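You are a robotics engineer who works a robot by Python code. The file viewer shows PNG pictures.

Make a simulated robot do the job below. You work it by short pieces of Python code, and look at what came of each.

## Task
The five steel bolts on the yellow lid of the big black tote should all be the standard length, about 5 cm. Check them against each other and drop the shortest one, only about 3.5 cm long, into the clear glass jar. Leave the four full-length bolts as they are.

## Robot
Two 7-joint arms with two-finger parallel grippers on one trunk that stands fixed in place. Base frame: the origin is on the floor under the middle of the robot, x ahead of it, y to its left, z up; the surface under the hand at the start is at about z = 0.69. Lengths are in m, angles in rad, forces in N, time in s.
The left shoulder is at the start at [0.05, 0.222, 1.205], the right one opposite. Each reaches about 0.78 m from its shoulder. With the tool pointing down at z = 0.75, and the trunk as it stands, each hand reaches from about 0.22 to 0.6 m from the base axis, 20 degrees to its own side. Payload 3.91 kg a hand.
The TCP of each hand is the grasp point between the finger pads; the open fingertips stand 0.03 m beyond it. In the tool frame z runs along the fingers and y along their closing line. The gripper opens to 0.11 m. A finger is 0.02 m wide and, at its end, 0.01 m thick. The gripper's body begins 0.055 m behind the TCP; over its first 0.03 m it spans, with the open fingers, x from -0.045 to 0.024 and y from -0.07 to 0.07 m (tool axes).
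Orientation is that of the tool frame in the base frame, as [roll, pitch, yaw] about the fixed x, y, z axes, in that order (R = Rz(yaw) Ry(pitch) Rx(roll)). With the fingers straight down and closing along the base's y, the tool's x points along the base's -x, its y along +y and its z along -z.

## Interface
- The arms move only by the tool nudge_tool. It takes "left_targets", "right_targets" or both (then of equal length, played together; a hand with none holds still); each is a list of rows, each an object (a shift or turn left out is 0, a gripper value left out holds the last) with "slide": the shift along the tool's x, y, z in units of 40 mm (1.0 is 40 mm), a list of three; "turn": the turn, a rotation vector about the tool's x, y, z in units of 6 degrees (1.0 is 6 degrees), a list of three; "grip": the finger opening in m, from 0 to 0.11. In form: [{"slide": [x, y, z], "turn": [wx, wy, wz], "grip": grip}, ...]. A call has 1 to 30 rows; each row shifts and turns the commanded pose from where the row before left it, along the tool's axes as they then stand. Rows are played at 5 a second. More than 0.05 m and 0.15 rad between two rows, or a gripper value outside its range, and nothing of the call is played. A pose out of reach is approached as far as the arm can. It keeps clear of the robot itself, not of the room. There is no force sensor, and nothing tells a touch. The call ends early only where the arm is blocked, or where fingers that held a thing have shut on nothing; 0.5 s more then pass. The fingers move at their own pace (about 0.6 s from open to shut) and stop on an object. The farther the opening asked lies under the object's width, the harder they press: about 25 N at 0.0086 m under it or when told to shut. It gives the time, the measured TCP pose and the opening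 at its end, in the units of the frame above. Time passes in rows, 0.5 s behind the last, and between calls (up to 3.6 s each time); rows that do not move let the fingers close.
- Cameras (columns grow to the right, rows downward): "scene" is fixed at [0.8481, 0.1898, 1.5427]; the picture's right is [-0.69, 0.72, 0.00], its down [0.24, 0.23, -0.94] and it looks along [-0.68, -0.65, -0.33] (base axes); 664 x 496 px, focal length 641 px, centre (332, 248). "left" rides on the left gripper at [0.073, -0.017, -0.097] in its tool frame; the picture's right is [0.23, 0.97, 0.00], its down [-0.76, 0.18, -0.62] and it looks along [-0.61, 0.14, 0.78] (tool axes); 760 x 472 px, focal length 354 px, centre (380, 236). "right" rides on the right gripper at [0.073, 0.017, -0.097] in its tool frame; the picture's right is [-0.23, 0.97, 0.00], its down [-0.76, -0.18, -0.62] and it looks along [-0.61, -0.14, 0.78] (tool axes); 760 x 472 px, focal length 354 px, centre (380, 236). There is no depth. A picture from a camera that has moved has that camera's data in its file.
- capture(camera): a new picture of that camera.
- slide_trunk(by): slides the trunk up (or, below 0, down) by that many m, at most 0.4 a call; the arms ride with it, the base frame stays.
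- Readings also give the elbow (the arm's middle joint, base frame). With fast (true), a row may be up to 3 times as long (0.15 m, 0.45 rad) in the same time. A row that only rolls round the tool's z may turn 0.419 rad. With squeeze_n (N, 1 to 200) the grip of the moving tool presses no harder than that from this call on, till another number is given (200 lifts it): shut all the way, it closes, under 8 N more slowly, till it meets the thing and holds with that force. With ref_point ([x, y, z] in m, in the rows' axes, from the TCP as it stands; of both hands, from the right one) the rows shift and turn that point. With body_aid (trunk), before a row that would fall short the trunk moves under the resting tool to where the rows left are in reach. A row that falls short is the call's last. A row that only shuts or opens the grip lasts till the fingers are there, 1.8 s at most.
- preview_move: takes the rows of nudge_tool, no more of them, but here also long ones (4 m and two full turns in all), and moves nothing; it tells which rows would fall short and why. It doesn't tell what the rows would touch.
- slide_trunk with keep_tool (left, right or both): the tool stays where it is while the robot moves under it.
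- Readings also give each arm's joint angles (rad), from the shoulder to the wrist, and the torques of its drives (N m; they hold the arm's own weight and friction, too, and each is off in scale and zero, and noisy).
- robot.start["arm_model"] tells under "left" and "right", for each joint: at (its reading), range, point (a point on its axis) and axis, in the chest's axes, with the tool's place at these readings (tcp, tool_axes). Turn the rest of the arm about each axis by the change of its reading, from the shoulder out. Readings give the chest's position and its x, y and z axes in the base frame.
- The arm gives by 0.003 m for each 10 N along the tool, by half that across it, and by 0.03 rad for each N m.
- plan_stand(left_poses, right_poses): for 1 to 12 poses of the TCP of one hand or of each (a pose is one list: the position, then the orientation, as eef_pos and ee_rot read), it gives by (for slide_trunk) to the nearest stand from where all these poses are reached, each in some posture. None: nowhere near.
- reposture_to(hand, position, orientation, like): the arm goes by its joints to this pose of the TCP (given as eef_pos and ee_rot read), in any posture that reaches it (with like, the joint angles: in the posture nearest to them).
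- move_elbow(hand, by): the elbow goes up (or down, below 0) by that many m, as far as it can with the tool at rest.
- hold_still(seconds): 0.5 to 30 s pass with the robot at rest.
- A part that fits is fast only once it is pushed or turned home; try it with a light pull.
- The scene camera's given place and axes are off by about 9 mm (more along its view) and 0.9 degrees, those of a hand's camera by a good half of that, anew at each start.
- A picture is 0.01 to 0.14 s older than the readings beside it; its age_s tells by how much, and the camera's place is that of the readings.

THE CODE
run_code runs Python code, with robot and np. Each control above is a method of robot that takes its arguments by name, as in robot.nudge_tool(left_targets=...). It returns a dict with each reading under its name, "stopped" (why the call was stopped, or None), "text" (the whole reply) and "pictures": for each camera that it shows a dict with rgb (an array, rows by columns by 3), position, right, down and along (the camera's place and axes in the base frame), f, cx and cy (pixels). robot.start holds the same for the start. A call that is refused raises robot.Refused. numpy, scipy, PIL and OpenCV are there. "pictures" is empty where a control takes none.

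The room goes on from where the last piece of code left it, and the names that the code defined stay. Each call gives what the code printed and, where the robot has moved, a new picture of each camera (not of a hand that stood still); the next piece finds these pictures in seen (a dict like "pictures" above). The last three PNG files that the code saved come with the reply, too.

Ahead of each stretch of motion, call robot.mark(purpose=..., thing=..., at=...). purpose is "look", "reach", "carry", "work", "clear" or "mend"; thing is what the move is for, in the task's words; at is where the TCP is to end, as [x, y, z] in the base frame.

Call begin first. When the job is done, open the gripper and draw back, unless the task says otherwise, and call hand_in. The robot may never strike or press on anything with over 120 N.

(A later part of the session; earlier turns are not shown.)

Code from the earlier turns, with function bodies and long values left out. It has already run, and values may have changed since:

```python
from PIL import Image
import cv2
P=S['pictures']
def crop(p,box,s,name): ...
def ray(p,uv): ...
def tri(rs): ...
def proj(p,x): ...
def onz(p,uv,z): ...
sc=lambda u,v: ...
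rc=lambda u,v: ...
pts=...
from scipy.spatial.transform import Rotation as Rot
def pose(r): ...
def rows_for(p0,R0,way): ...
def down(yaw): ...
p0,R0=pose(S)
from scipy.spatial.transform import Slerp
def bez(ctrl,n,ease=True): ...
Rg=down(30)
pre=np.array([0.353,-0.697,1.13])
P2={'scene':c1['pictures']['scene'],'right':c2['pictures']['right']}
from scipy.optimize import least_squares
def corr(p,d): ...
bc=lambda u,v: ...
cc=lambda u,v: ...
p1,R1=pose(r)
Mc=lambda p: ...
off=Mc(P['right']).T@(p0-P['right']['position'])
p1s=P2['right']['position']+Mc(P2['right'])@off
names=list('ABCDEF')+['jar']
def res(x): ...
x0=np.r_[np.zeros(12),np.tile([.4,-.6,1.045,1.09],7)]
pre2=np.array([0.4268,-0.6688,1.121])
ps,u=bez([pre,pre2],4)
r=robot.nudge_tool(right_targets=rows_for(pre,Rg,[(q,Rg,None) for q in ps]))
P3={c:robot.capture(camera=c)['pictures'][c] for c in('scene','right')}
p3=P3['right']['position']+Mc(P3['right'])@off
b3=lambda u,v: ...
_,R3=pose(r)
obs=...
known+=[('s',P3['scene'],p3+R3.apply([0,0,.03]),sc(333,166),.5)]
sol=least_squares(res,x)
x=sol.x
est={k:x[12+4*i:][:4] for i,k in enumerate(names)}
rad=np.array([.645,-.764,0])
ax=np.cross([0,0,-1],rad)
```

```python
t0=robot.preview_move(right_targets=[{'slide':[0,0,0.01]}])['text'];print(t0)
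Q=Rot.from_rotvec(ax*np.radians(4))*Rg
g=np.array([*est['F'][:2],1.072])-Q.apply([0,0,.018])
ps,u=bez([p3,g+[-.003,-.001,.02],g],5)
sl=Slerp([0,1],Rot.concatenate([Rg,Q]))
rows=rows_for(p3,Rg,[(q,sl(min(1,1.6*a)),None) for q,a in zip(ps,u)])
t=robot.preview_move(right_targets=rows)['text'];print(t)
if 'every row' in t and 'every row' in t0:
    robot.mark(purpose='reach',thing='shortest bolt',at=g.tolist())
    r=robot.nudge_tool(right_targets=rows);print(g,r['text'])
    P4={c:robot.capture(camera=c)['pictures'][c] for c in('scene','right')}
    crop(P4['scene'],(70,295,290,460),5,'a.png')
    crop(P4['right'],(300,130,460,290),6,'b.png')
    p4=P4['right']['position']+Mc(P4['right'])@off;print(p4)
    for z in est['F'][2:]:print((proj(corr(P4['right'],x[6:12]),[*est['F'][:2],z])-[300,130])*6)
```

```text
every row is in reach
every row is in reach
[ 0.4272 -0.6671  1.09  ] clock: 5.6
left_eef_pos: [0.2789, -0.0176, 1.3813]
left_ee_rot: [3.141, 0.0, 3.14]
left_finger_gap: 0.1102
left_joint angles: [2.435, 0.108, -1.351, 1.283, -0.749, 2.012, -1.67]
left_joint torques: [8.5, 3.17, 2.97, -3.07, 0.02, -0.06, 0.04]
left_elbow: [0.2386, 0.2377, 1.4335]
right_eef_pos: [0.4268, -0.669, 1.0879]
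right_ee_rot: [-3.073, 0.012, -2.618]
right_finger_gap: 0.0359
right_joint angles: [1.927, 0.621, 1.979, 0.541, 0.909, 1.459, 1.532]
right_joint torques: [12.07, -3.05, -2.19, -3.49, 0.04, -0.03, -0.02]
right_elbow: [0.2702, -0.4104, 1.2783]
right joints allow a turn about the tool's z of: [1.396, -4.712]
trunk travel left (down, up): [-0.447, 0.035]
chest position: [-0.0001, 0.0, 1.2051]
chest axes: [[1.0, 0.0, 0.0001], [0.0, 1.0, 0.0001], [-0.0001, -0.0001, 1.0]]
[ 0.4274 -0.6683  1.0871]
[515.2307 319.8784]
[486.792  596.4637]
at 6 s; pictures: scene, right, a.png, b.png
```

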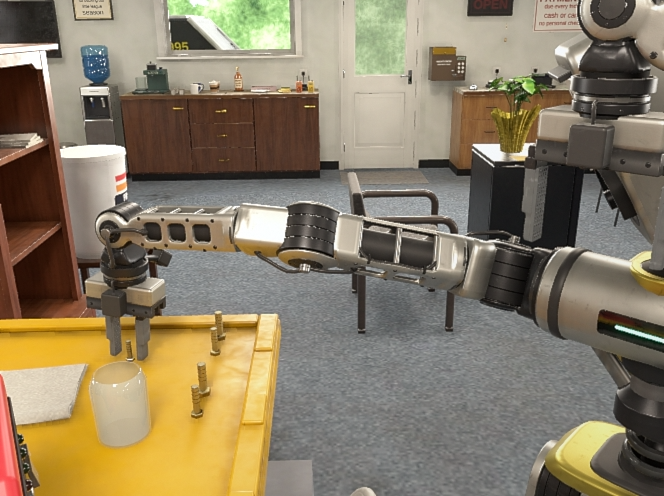

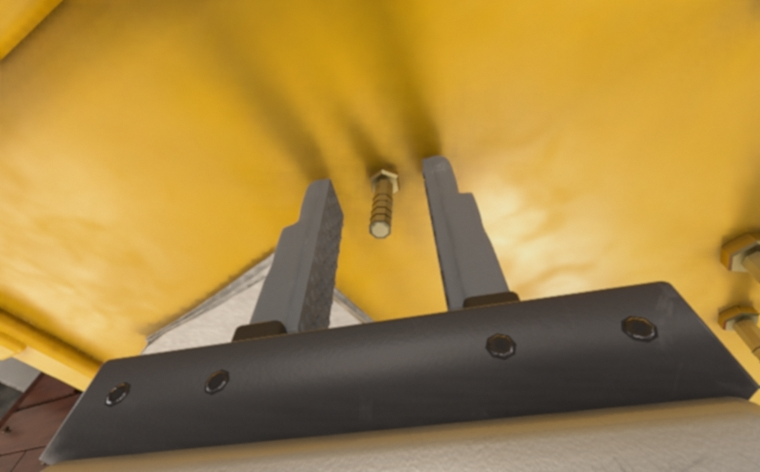

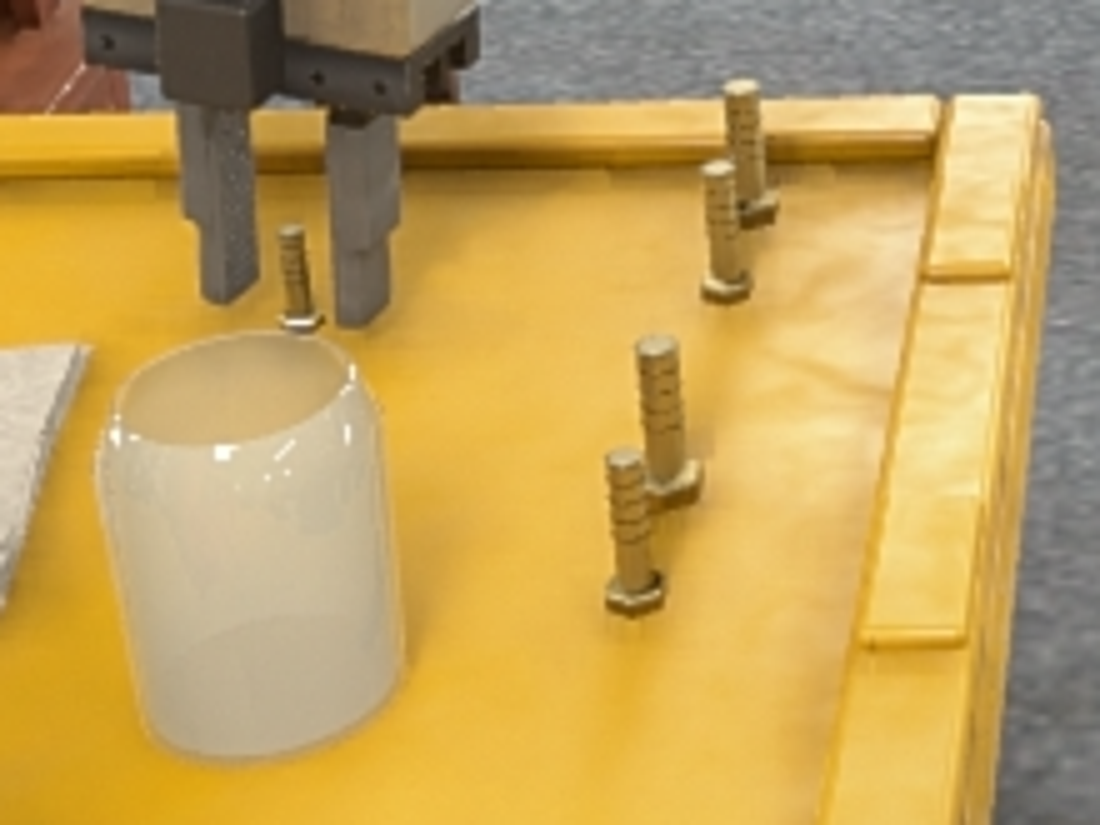

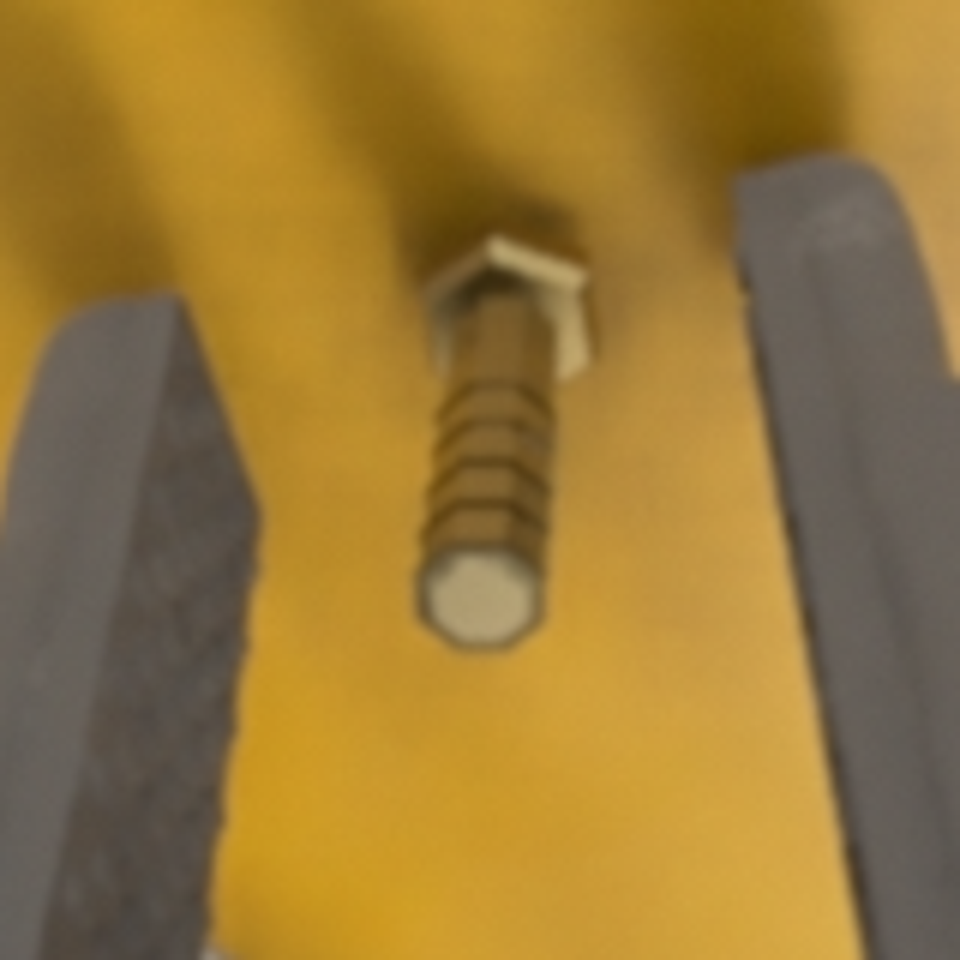

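```python
r=robot.nudge_tool(right_targets=[{'grip':0.0}],squeeze_n=15);print(r['right_eef_pos'],r['right_finger_gap'],r['stopped'])
J=est['jar'][:2]
over=np.array([J[0],J[1],1.20])
p5,R5=pose(r)
ps,u=bez([p4,p4+[-.005,.012,.06],[.46,-.56,1.225],over],10)
sl=Slerp([0,1],Rot.concatenate([Q,Rg]))
way=[(q,sl(np.clip((a-.4)/.6,0,1)),None) for q,a in zip(ps,u)]
print(np.array(ps))
rows=rows_for(p4,Q,way)
print(robot.preview_move(right_targets=rows)['text'])
```

```text
[0.4265, -0.6691, 1.0877] 0.007 None
[[ 0.427  -0.6648  1.0993]
 [ 0.4285 -0.6556  1.1184]
 [ 0.4336 -0.6397  1.1406]
 [ 0.4427 -0.6181  1.1624]
 [ 0.4558 -0.5928  1.1814]
 [ 0.4723 -0.5663  1.1953]
 [ 0.4906 -0.5412  1.203 ]
 [ 0.5087 -0.5202  1.2047]
 [ 0.5236 -0.5051  1.2027]
 [ 0.5328 -0.4968  1.2   ]]
every row is in reach
at 7 s; pictures: scene, right
```

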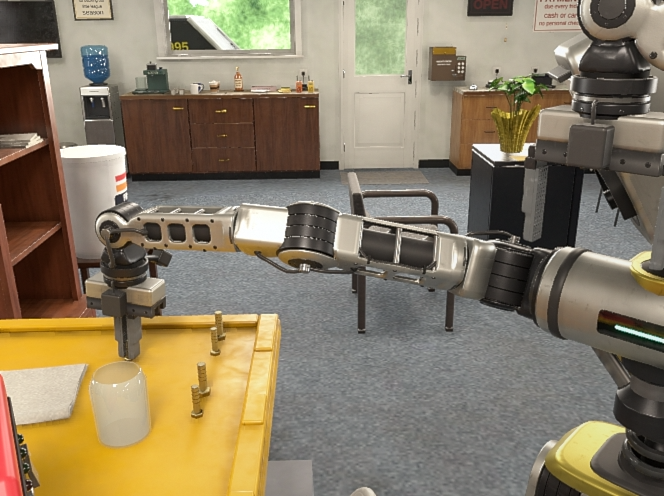

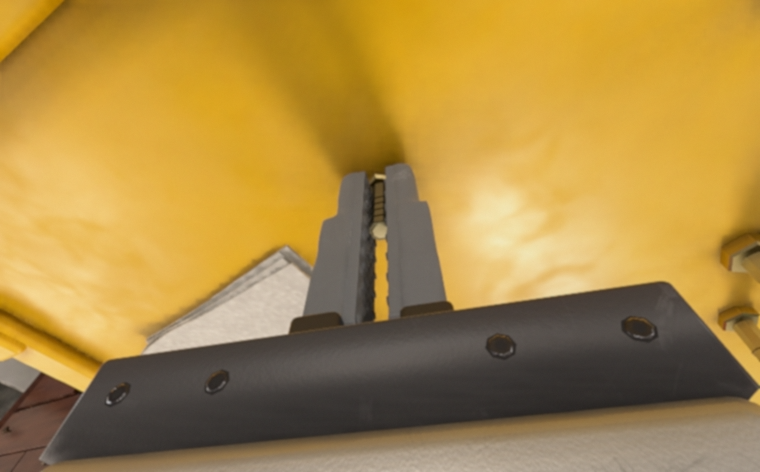

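```python
robot.mark(purpose='carry',thing='shortest bolt to the clear glass jar',at=over.tolist())
r=robot.nudge_tool(right_targets=rows);print(r['text'])
P5={c:robot.capture(camera=c)['pictures'][c] for c in('scene','right')}
p5=P5['right']['position']+Mc(P5['right'])@off;print(p5)
def overlay(p,d,box,s,name,C,rad_):
    im=np.array(Image.fromarray(np.asarray(p['rgb']).astype(np.uint8)).crop(box).resize(((box[2]-box[0])*s,(box[3]-box[1])*s),Image.BICUBIC))
    for a in np.linspace(0,6.283,24):
        uv=(proj(corr(p,d),C+rad_*np.array([np.cos(a),np.sin(a),0]))-box[:2])*s
        cv2.circle(im,tuple(int(v) for v in uv),2,(255,0,0),-1)
    Image.fromarray(im).save(name)
C=np.array([*J,est['jar'][3]])
overlay(P5['scene'],x[:6],(50,280,250,460),5,'a.png',C,.028)
overlay(P5['right'],x[6:12],(260,50,520,290),4,'b.png',C,.028)
```

```text
clock: 9.8
left_eef_pos: [0.2791, -0.0176, 1.3813]
left_ee_rot: [3.141, 0.0, 3.14]
left_finger_gap: 0.1102
left_joint angles: [2.435, 0.108, -1.351, 1.283, -0.749, 2.012, -1.67]
left_joint torques: [8.5, 2.99, 2.84, -3.15, 0.02, 0.0, 0.04]
left_elbow: [0.2386, 0.2377, 1.4335]
right_eef_pos: [0.5327, -0.4963, 1.202]
right_ee_rot: [-3.139, -0.002, -2.62]
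right_finger_gap: 0.0069
right_joint angles: [2.005, 0.337, 1.936, 0.328, 0.958, 1.801, 1.96]
right_joint torques: [14.79, -2.62, -1.25, -2.94, 0.13, 0.04, -0.01]
right_elbow: [0.3017, -0.3377, 1.3128]
right joints allow a turn about the tool's z of: [1.047, -5.061]
trunk travel left (down, up): [-0.447, 0.035]
chest position: [0.0, 0.0001, 1.205]
chest axes: [[1.0, 0.0, 0.0], [0.0, 1.0, 0.0], [0.0, 0.0, 1.0]]
[ 0.5322 -0.4964  1.2024]
at 10 s; pictures: scene, right, a.png, b.png
```

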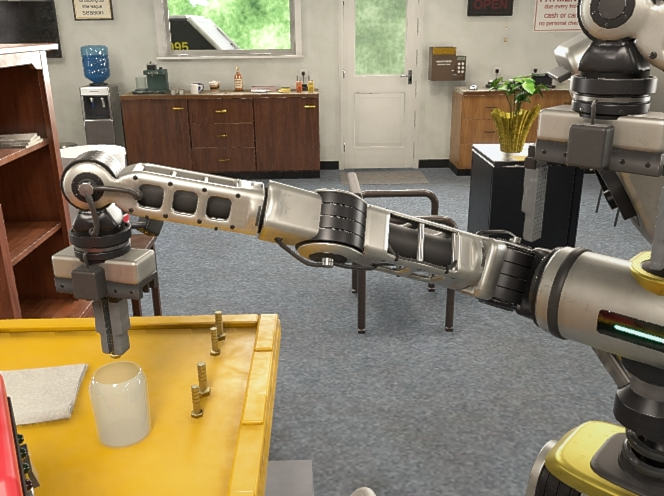

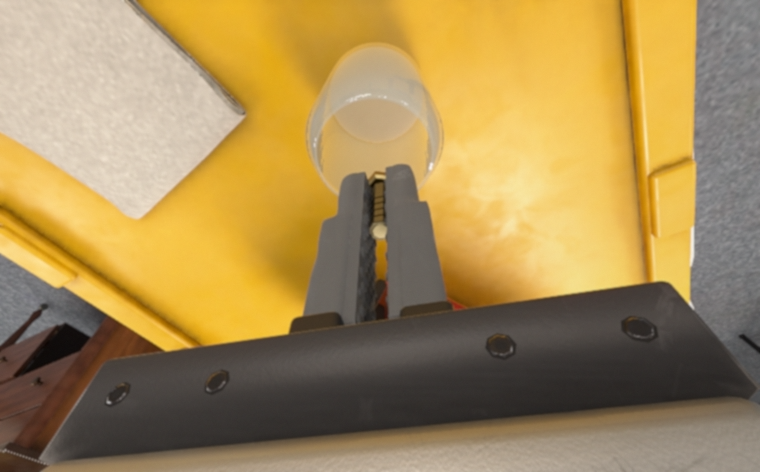

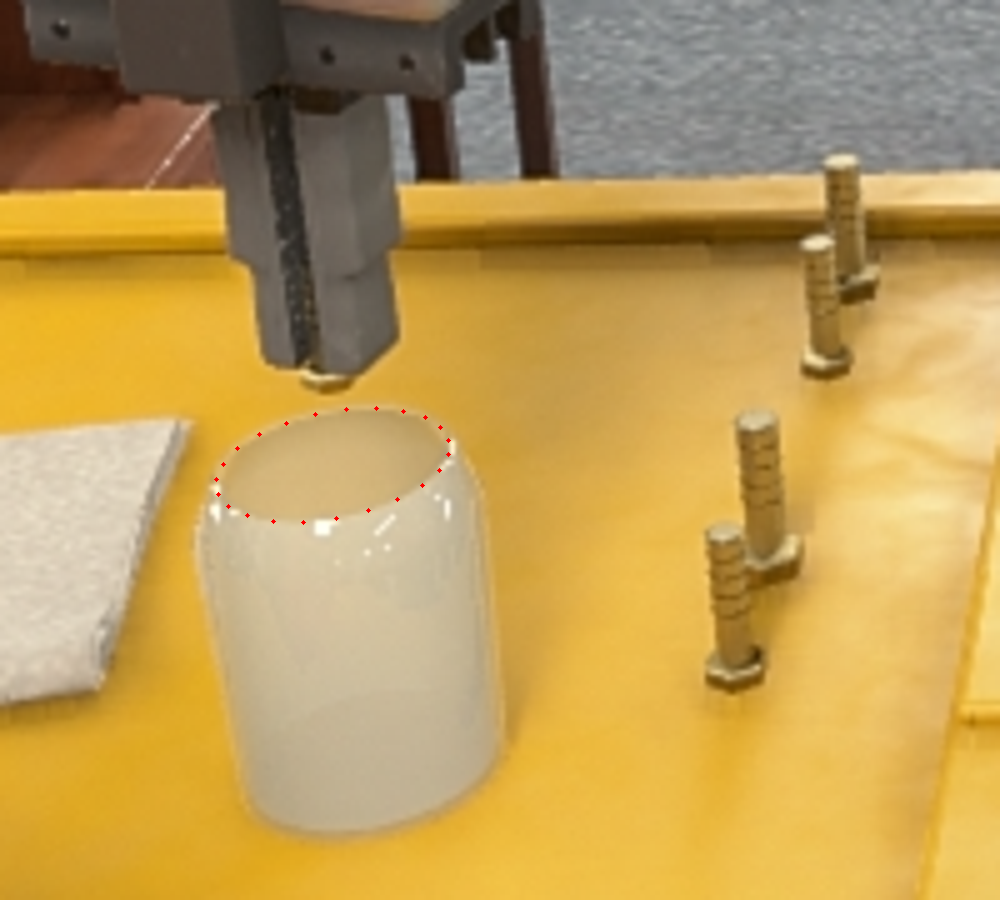

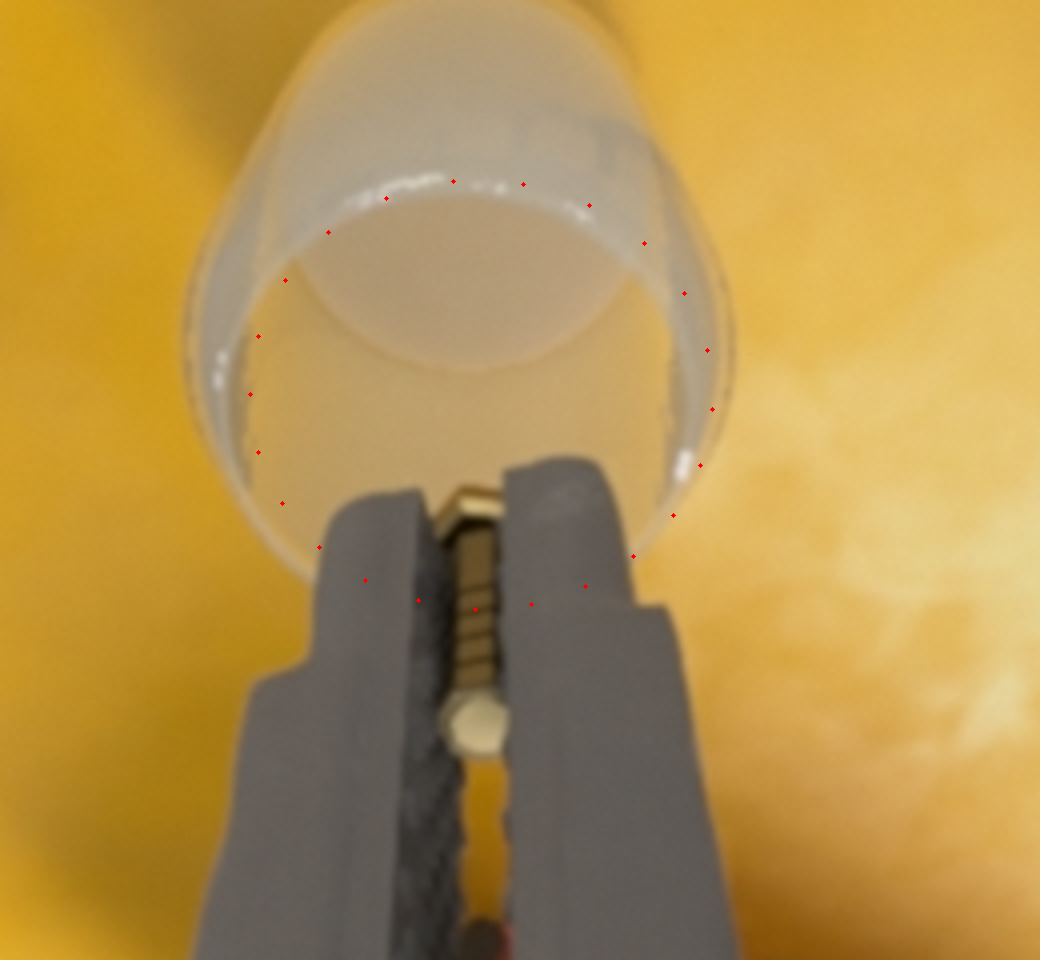

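```python
drop=np.array([J[0],J[1],1.150])+Rg.apply([0,-.0027,0])
ps,u=bez([p5,drop+[0,0,.025],drop],4)
robot.mark(purpose='carry',thing='shortest bolt into the clear glass jar',at=drop.tolist())
r=robot.nudge_tool(right_targets=rows_for(p5,Rg,[(q,Rg,None) for q in ps]));print(drop,r['right_eef_pos'],r['right_finger_gap'],r['stopped'])
if np.linalg.norm((np.array(r['right_eef_pos'])-drop)[:2])<.003 and not r['stopped']:
    robot.mark(purpose='clear',thing='shortest bolt',at=drop.tolist())
    r=robot.nudge_tool(right_targets=[{'grip':0.017}]);print(r['right_eef_pos'],r['right_finger_gap'],r['stopped'])
```

```text
[ 0.5342 -0.4991  1.15  ] [0.5322, -0.4987, 1.1487] 0.0069 None
[0.5343, -0.4997, 1.1485] 0.017 None
at 12 s; pictures: scene, right
```

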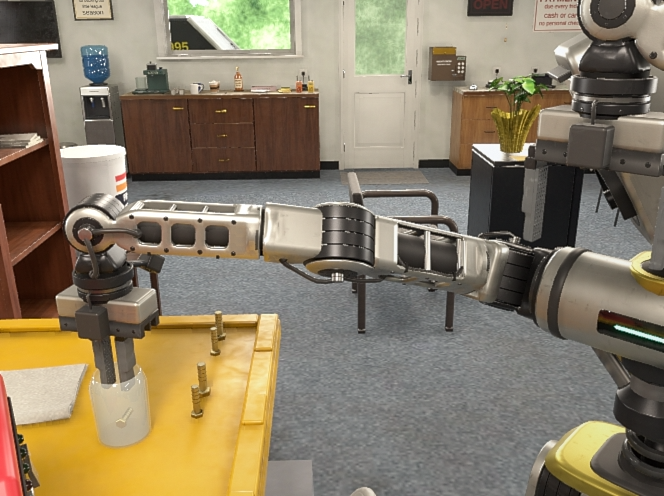

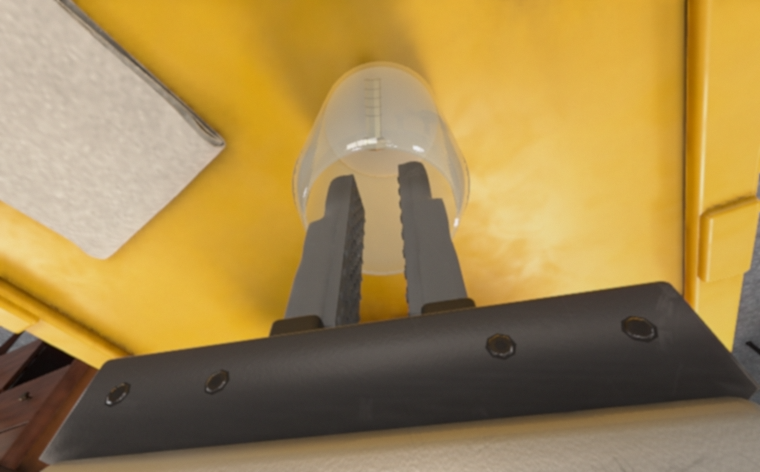

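```python
end=np.array([.455,-.475,1.275])
way=[(drop+[0,0,.012],Rg,None),(drop+[0,0,.032],Rg,None),(drop+[-.003,.001,.052],Rg,None),(drop+[-.018,.006,.074],Rg,None),(drop+[-.042,.013,.096],Rg,.05),(drop+[-.066,.02,.115],Rg,.085),(end,Rg,.11)]
rows=rows_for(drop,Rg,way)
t=robot.preview_move(right_targets=rows)['text'];print(t)
if 'every row' in t:
    robot.mark(purpose='clear',thing='clear glass jar',at=end.tolist())
    r=robot.nudge_tool(right_targets=rows);print(r['right_eef_pos'],r['right_finger_gap'],r['stopped'])
    crop(robot.capture(camera='scene')['pictures']['scene'],(70,295,290,460),5,'a.png')
```

```text
every row is in reach
[0.4537, -0.4725, 1.2726] 0.11 None
at 14 s; pictures: scene, right, a.png
```

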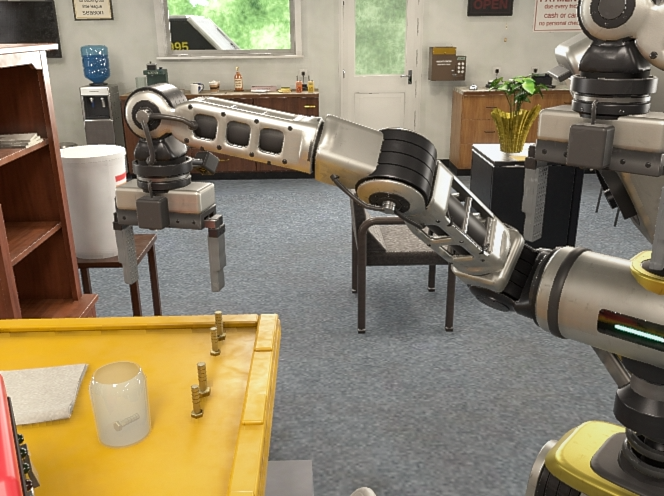

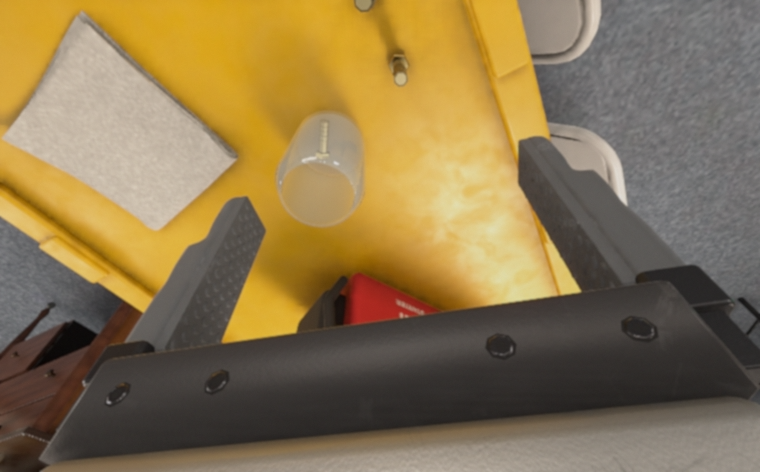

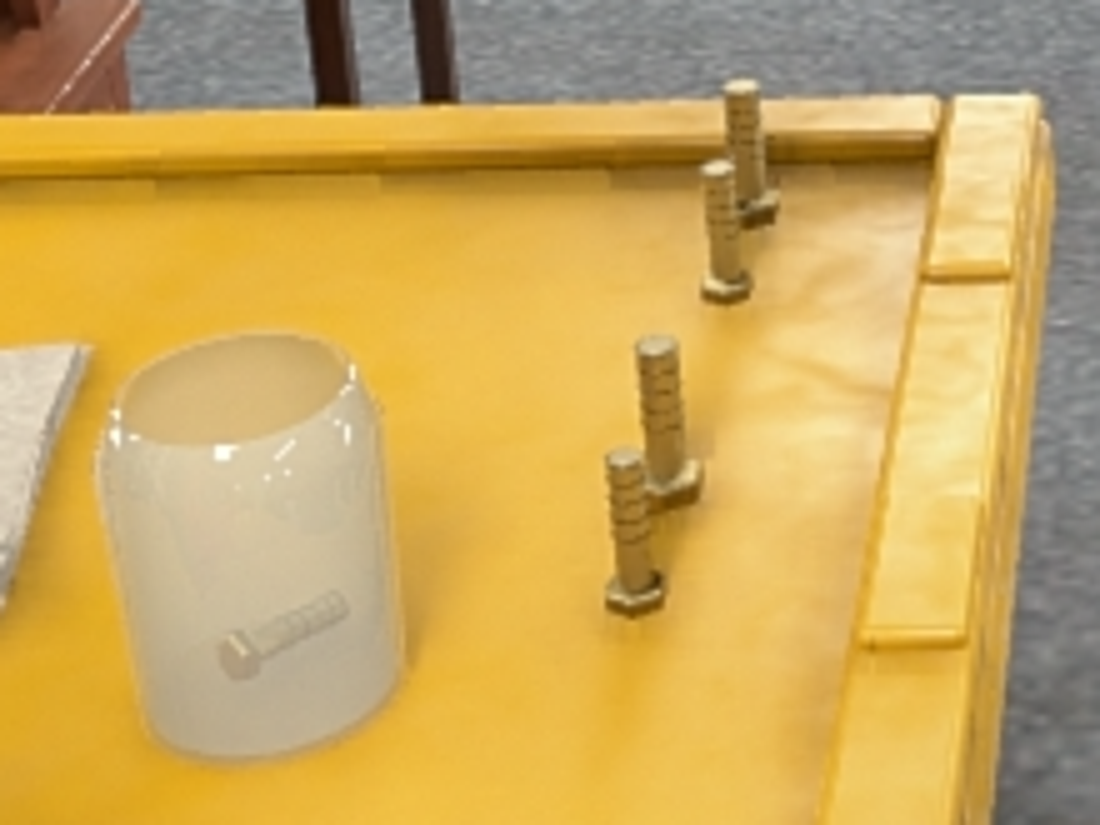

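```python
P6={c:robot.capture(camera=c)['pictures'][c] for c in('scene','right')}
s_,h_=corr(P6['scene'],x[:6]),corr(P6['right'],x[6:12])
print(tri([ray(s_,sc(240,655)),ray(h_,(322.5,156))]),tri([ray(s_,sc(340,606)),ray(h_,(325,122))]),est['jar'])
crop(P6['scene'],(70,295,290,460),5,'a.png');crop(P6['right'],(260,95,390,240),6,'b.png')
```

```text
(array([ 0.5405, -0.5024,  1.0625]), [0.00193621418989747, 0.0019362141898976138]) (array([ 0.5091, -0.5071,  1.0595]), [0.001702055233899557, 0.0017020552338996443]) [ 0.5328 -0.4968  1.0487  1.1391]
at 14 s; pictures: a.png, b.png
```

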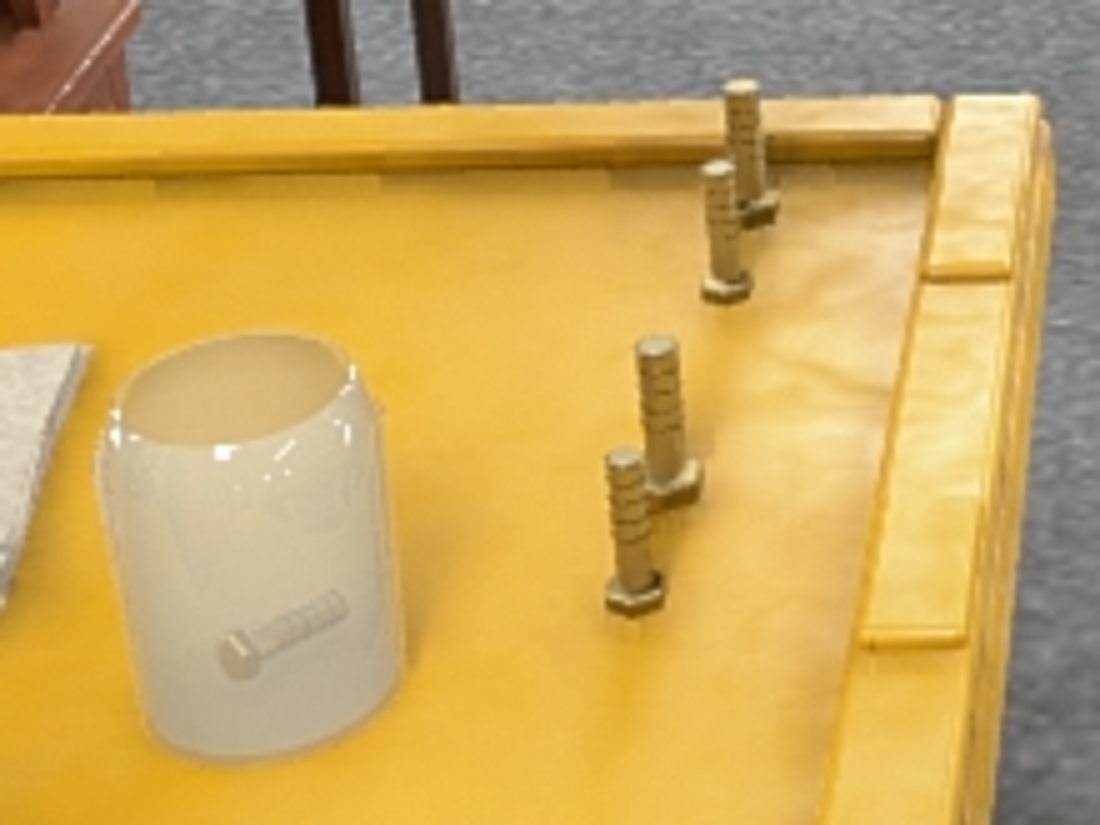

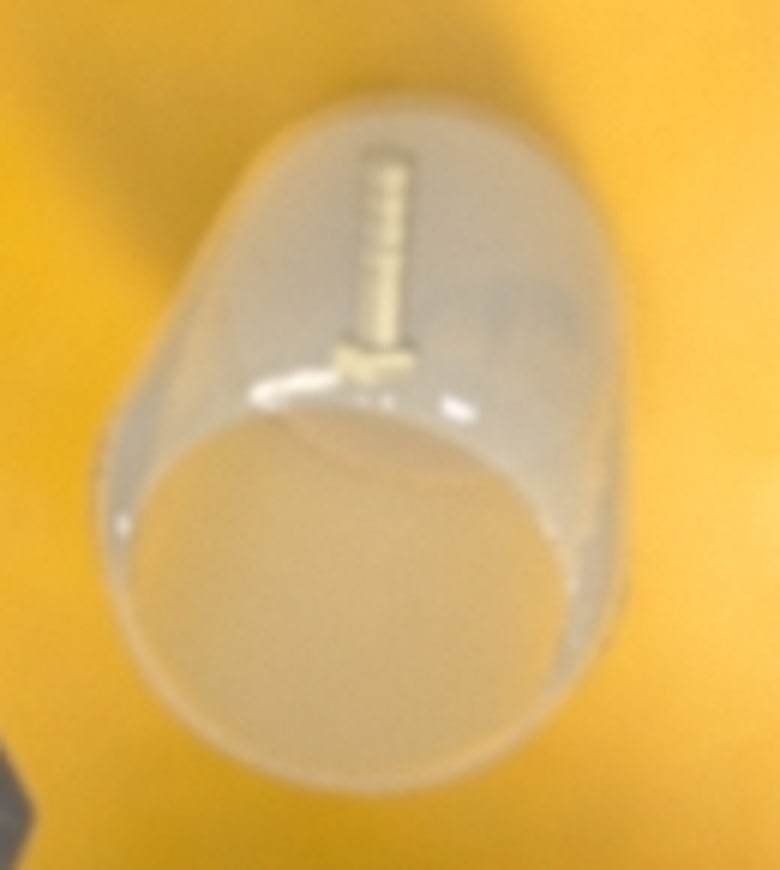

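Request:
hand_in()

```text
Handed in.
```

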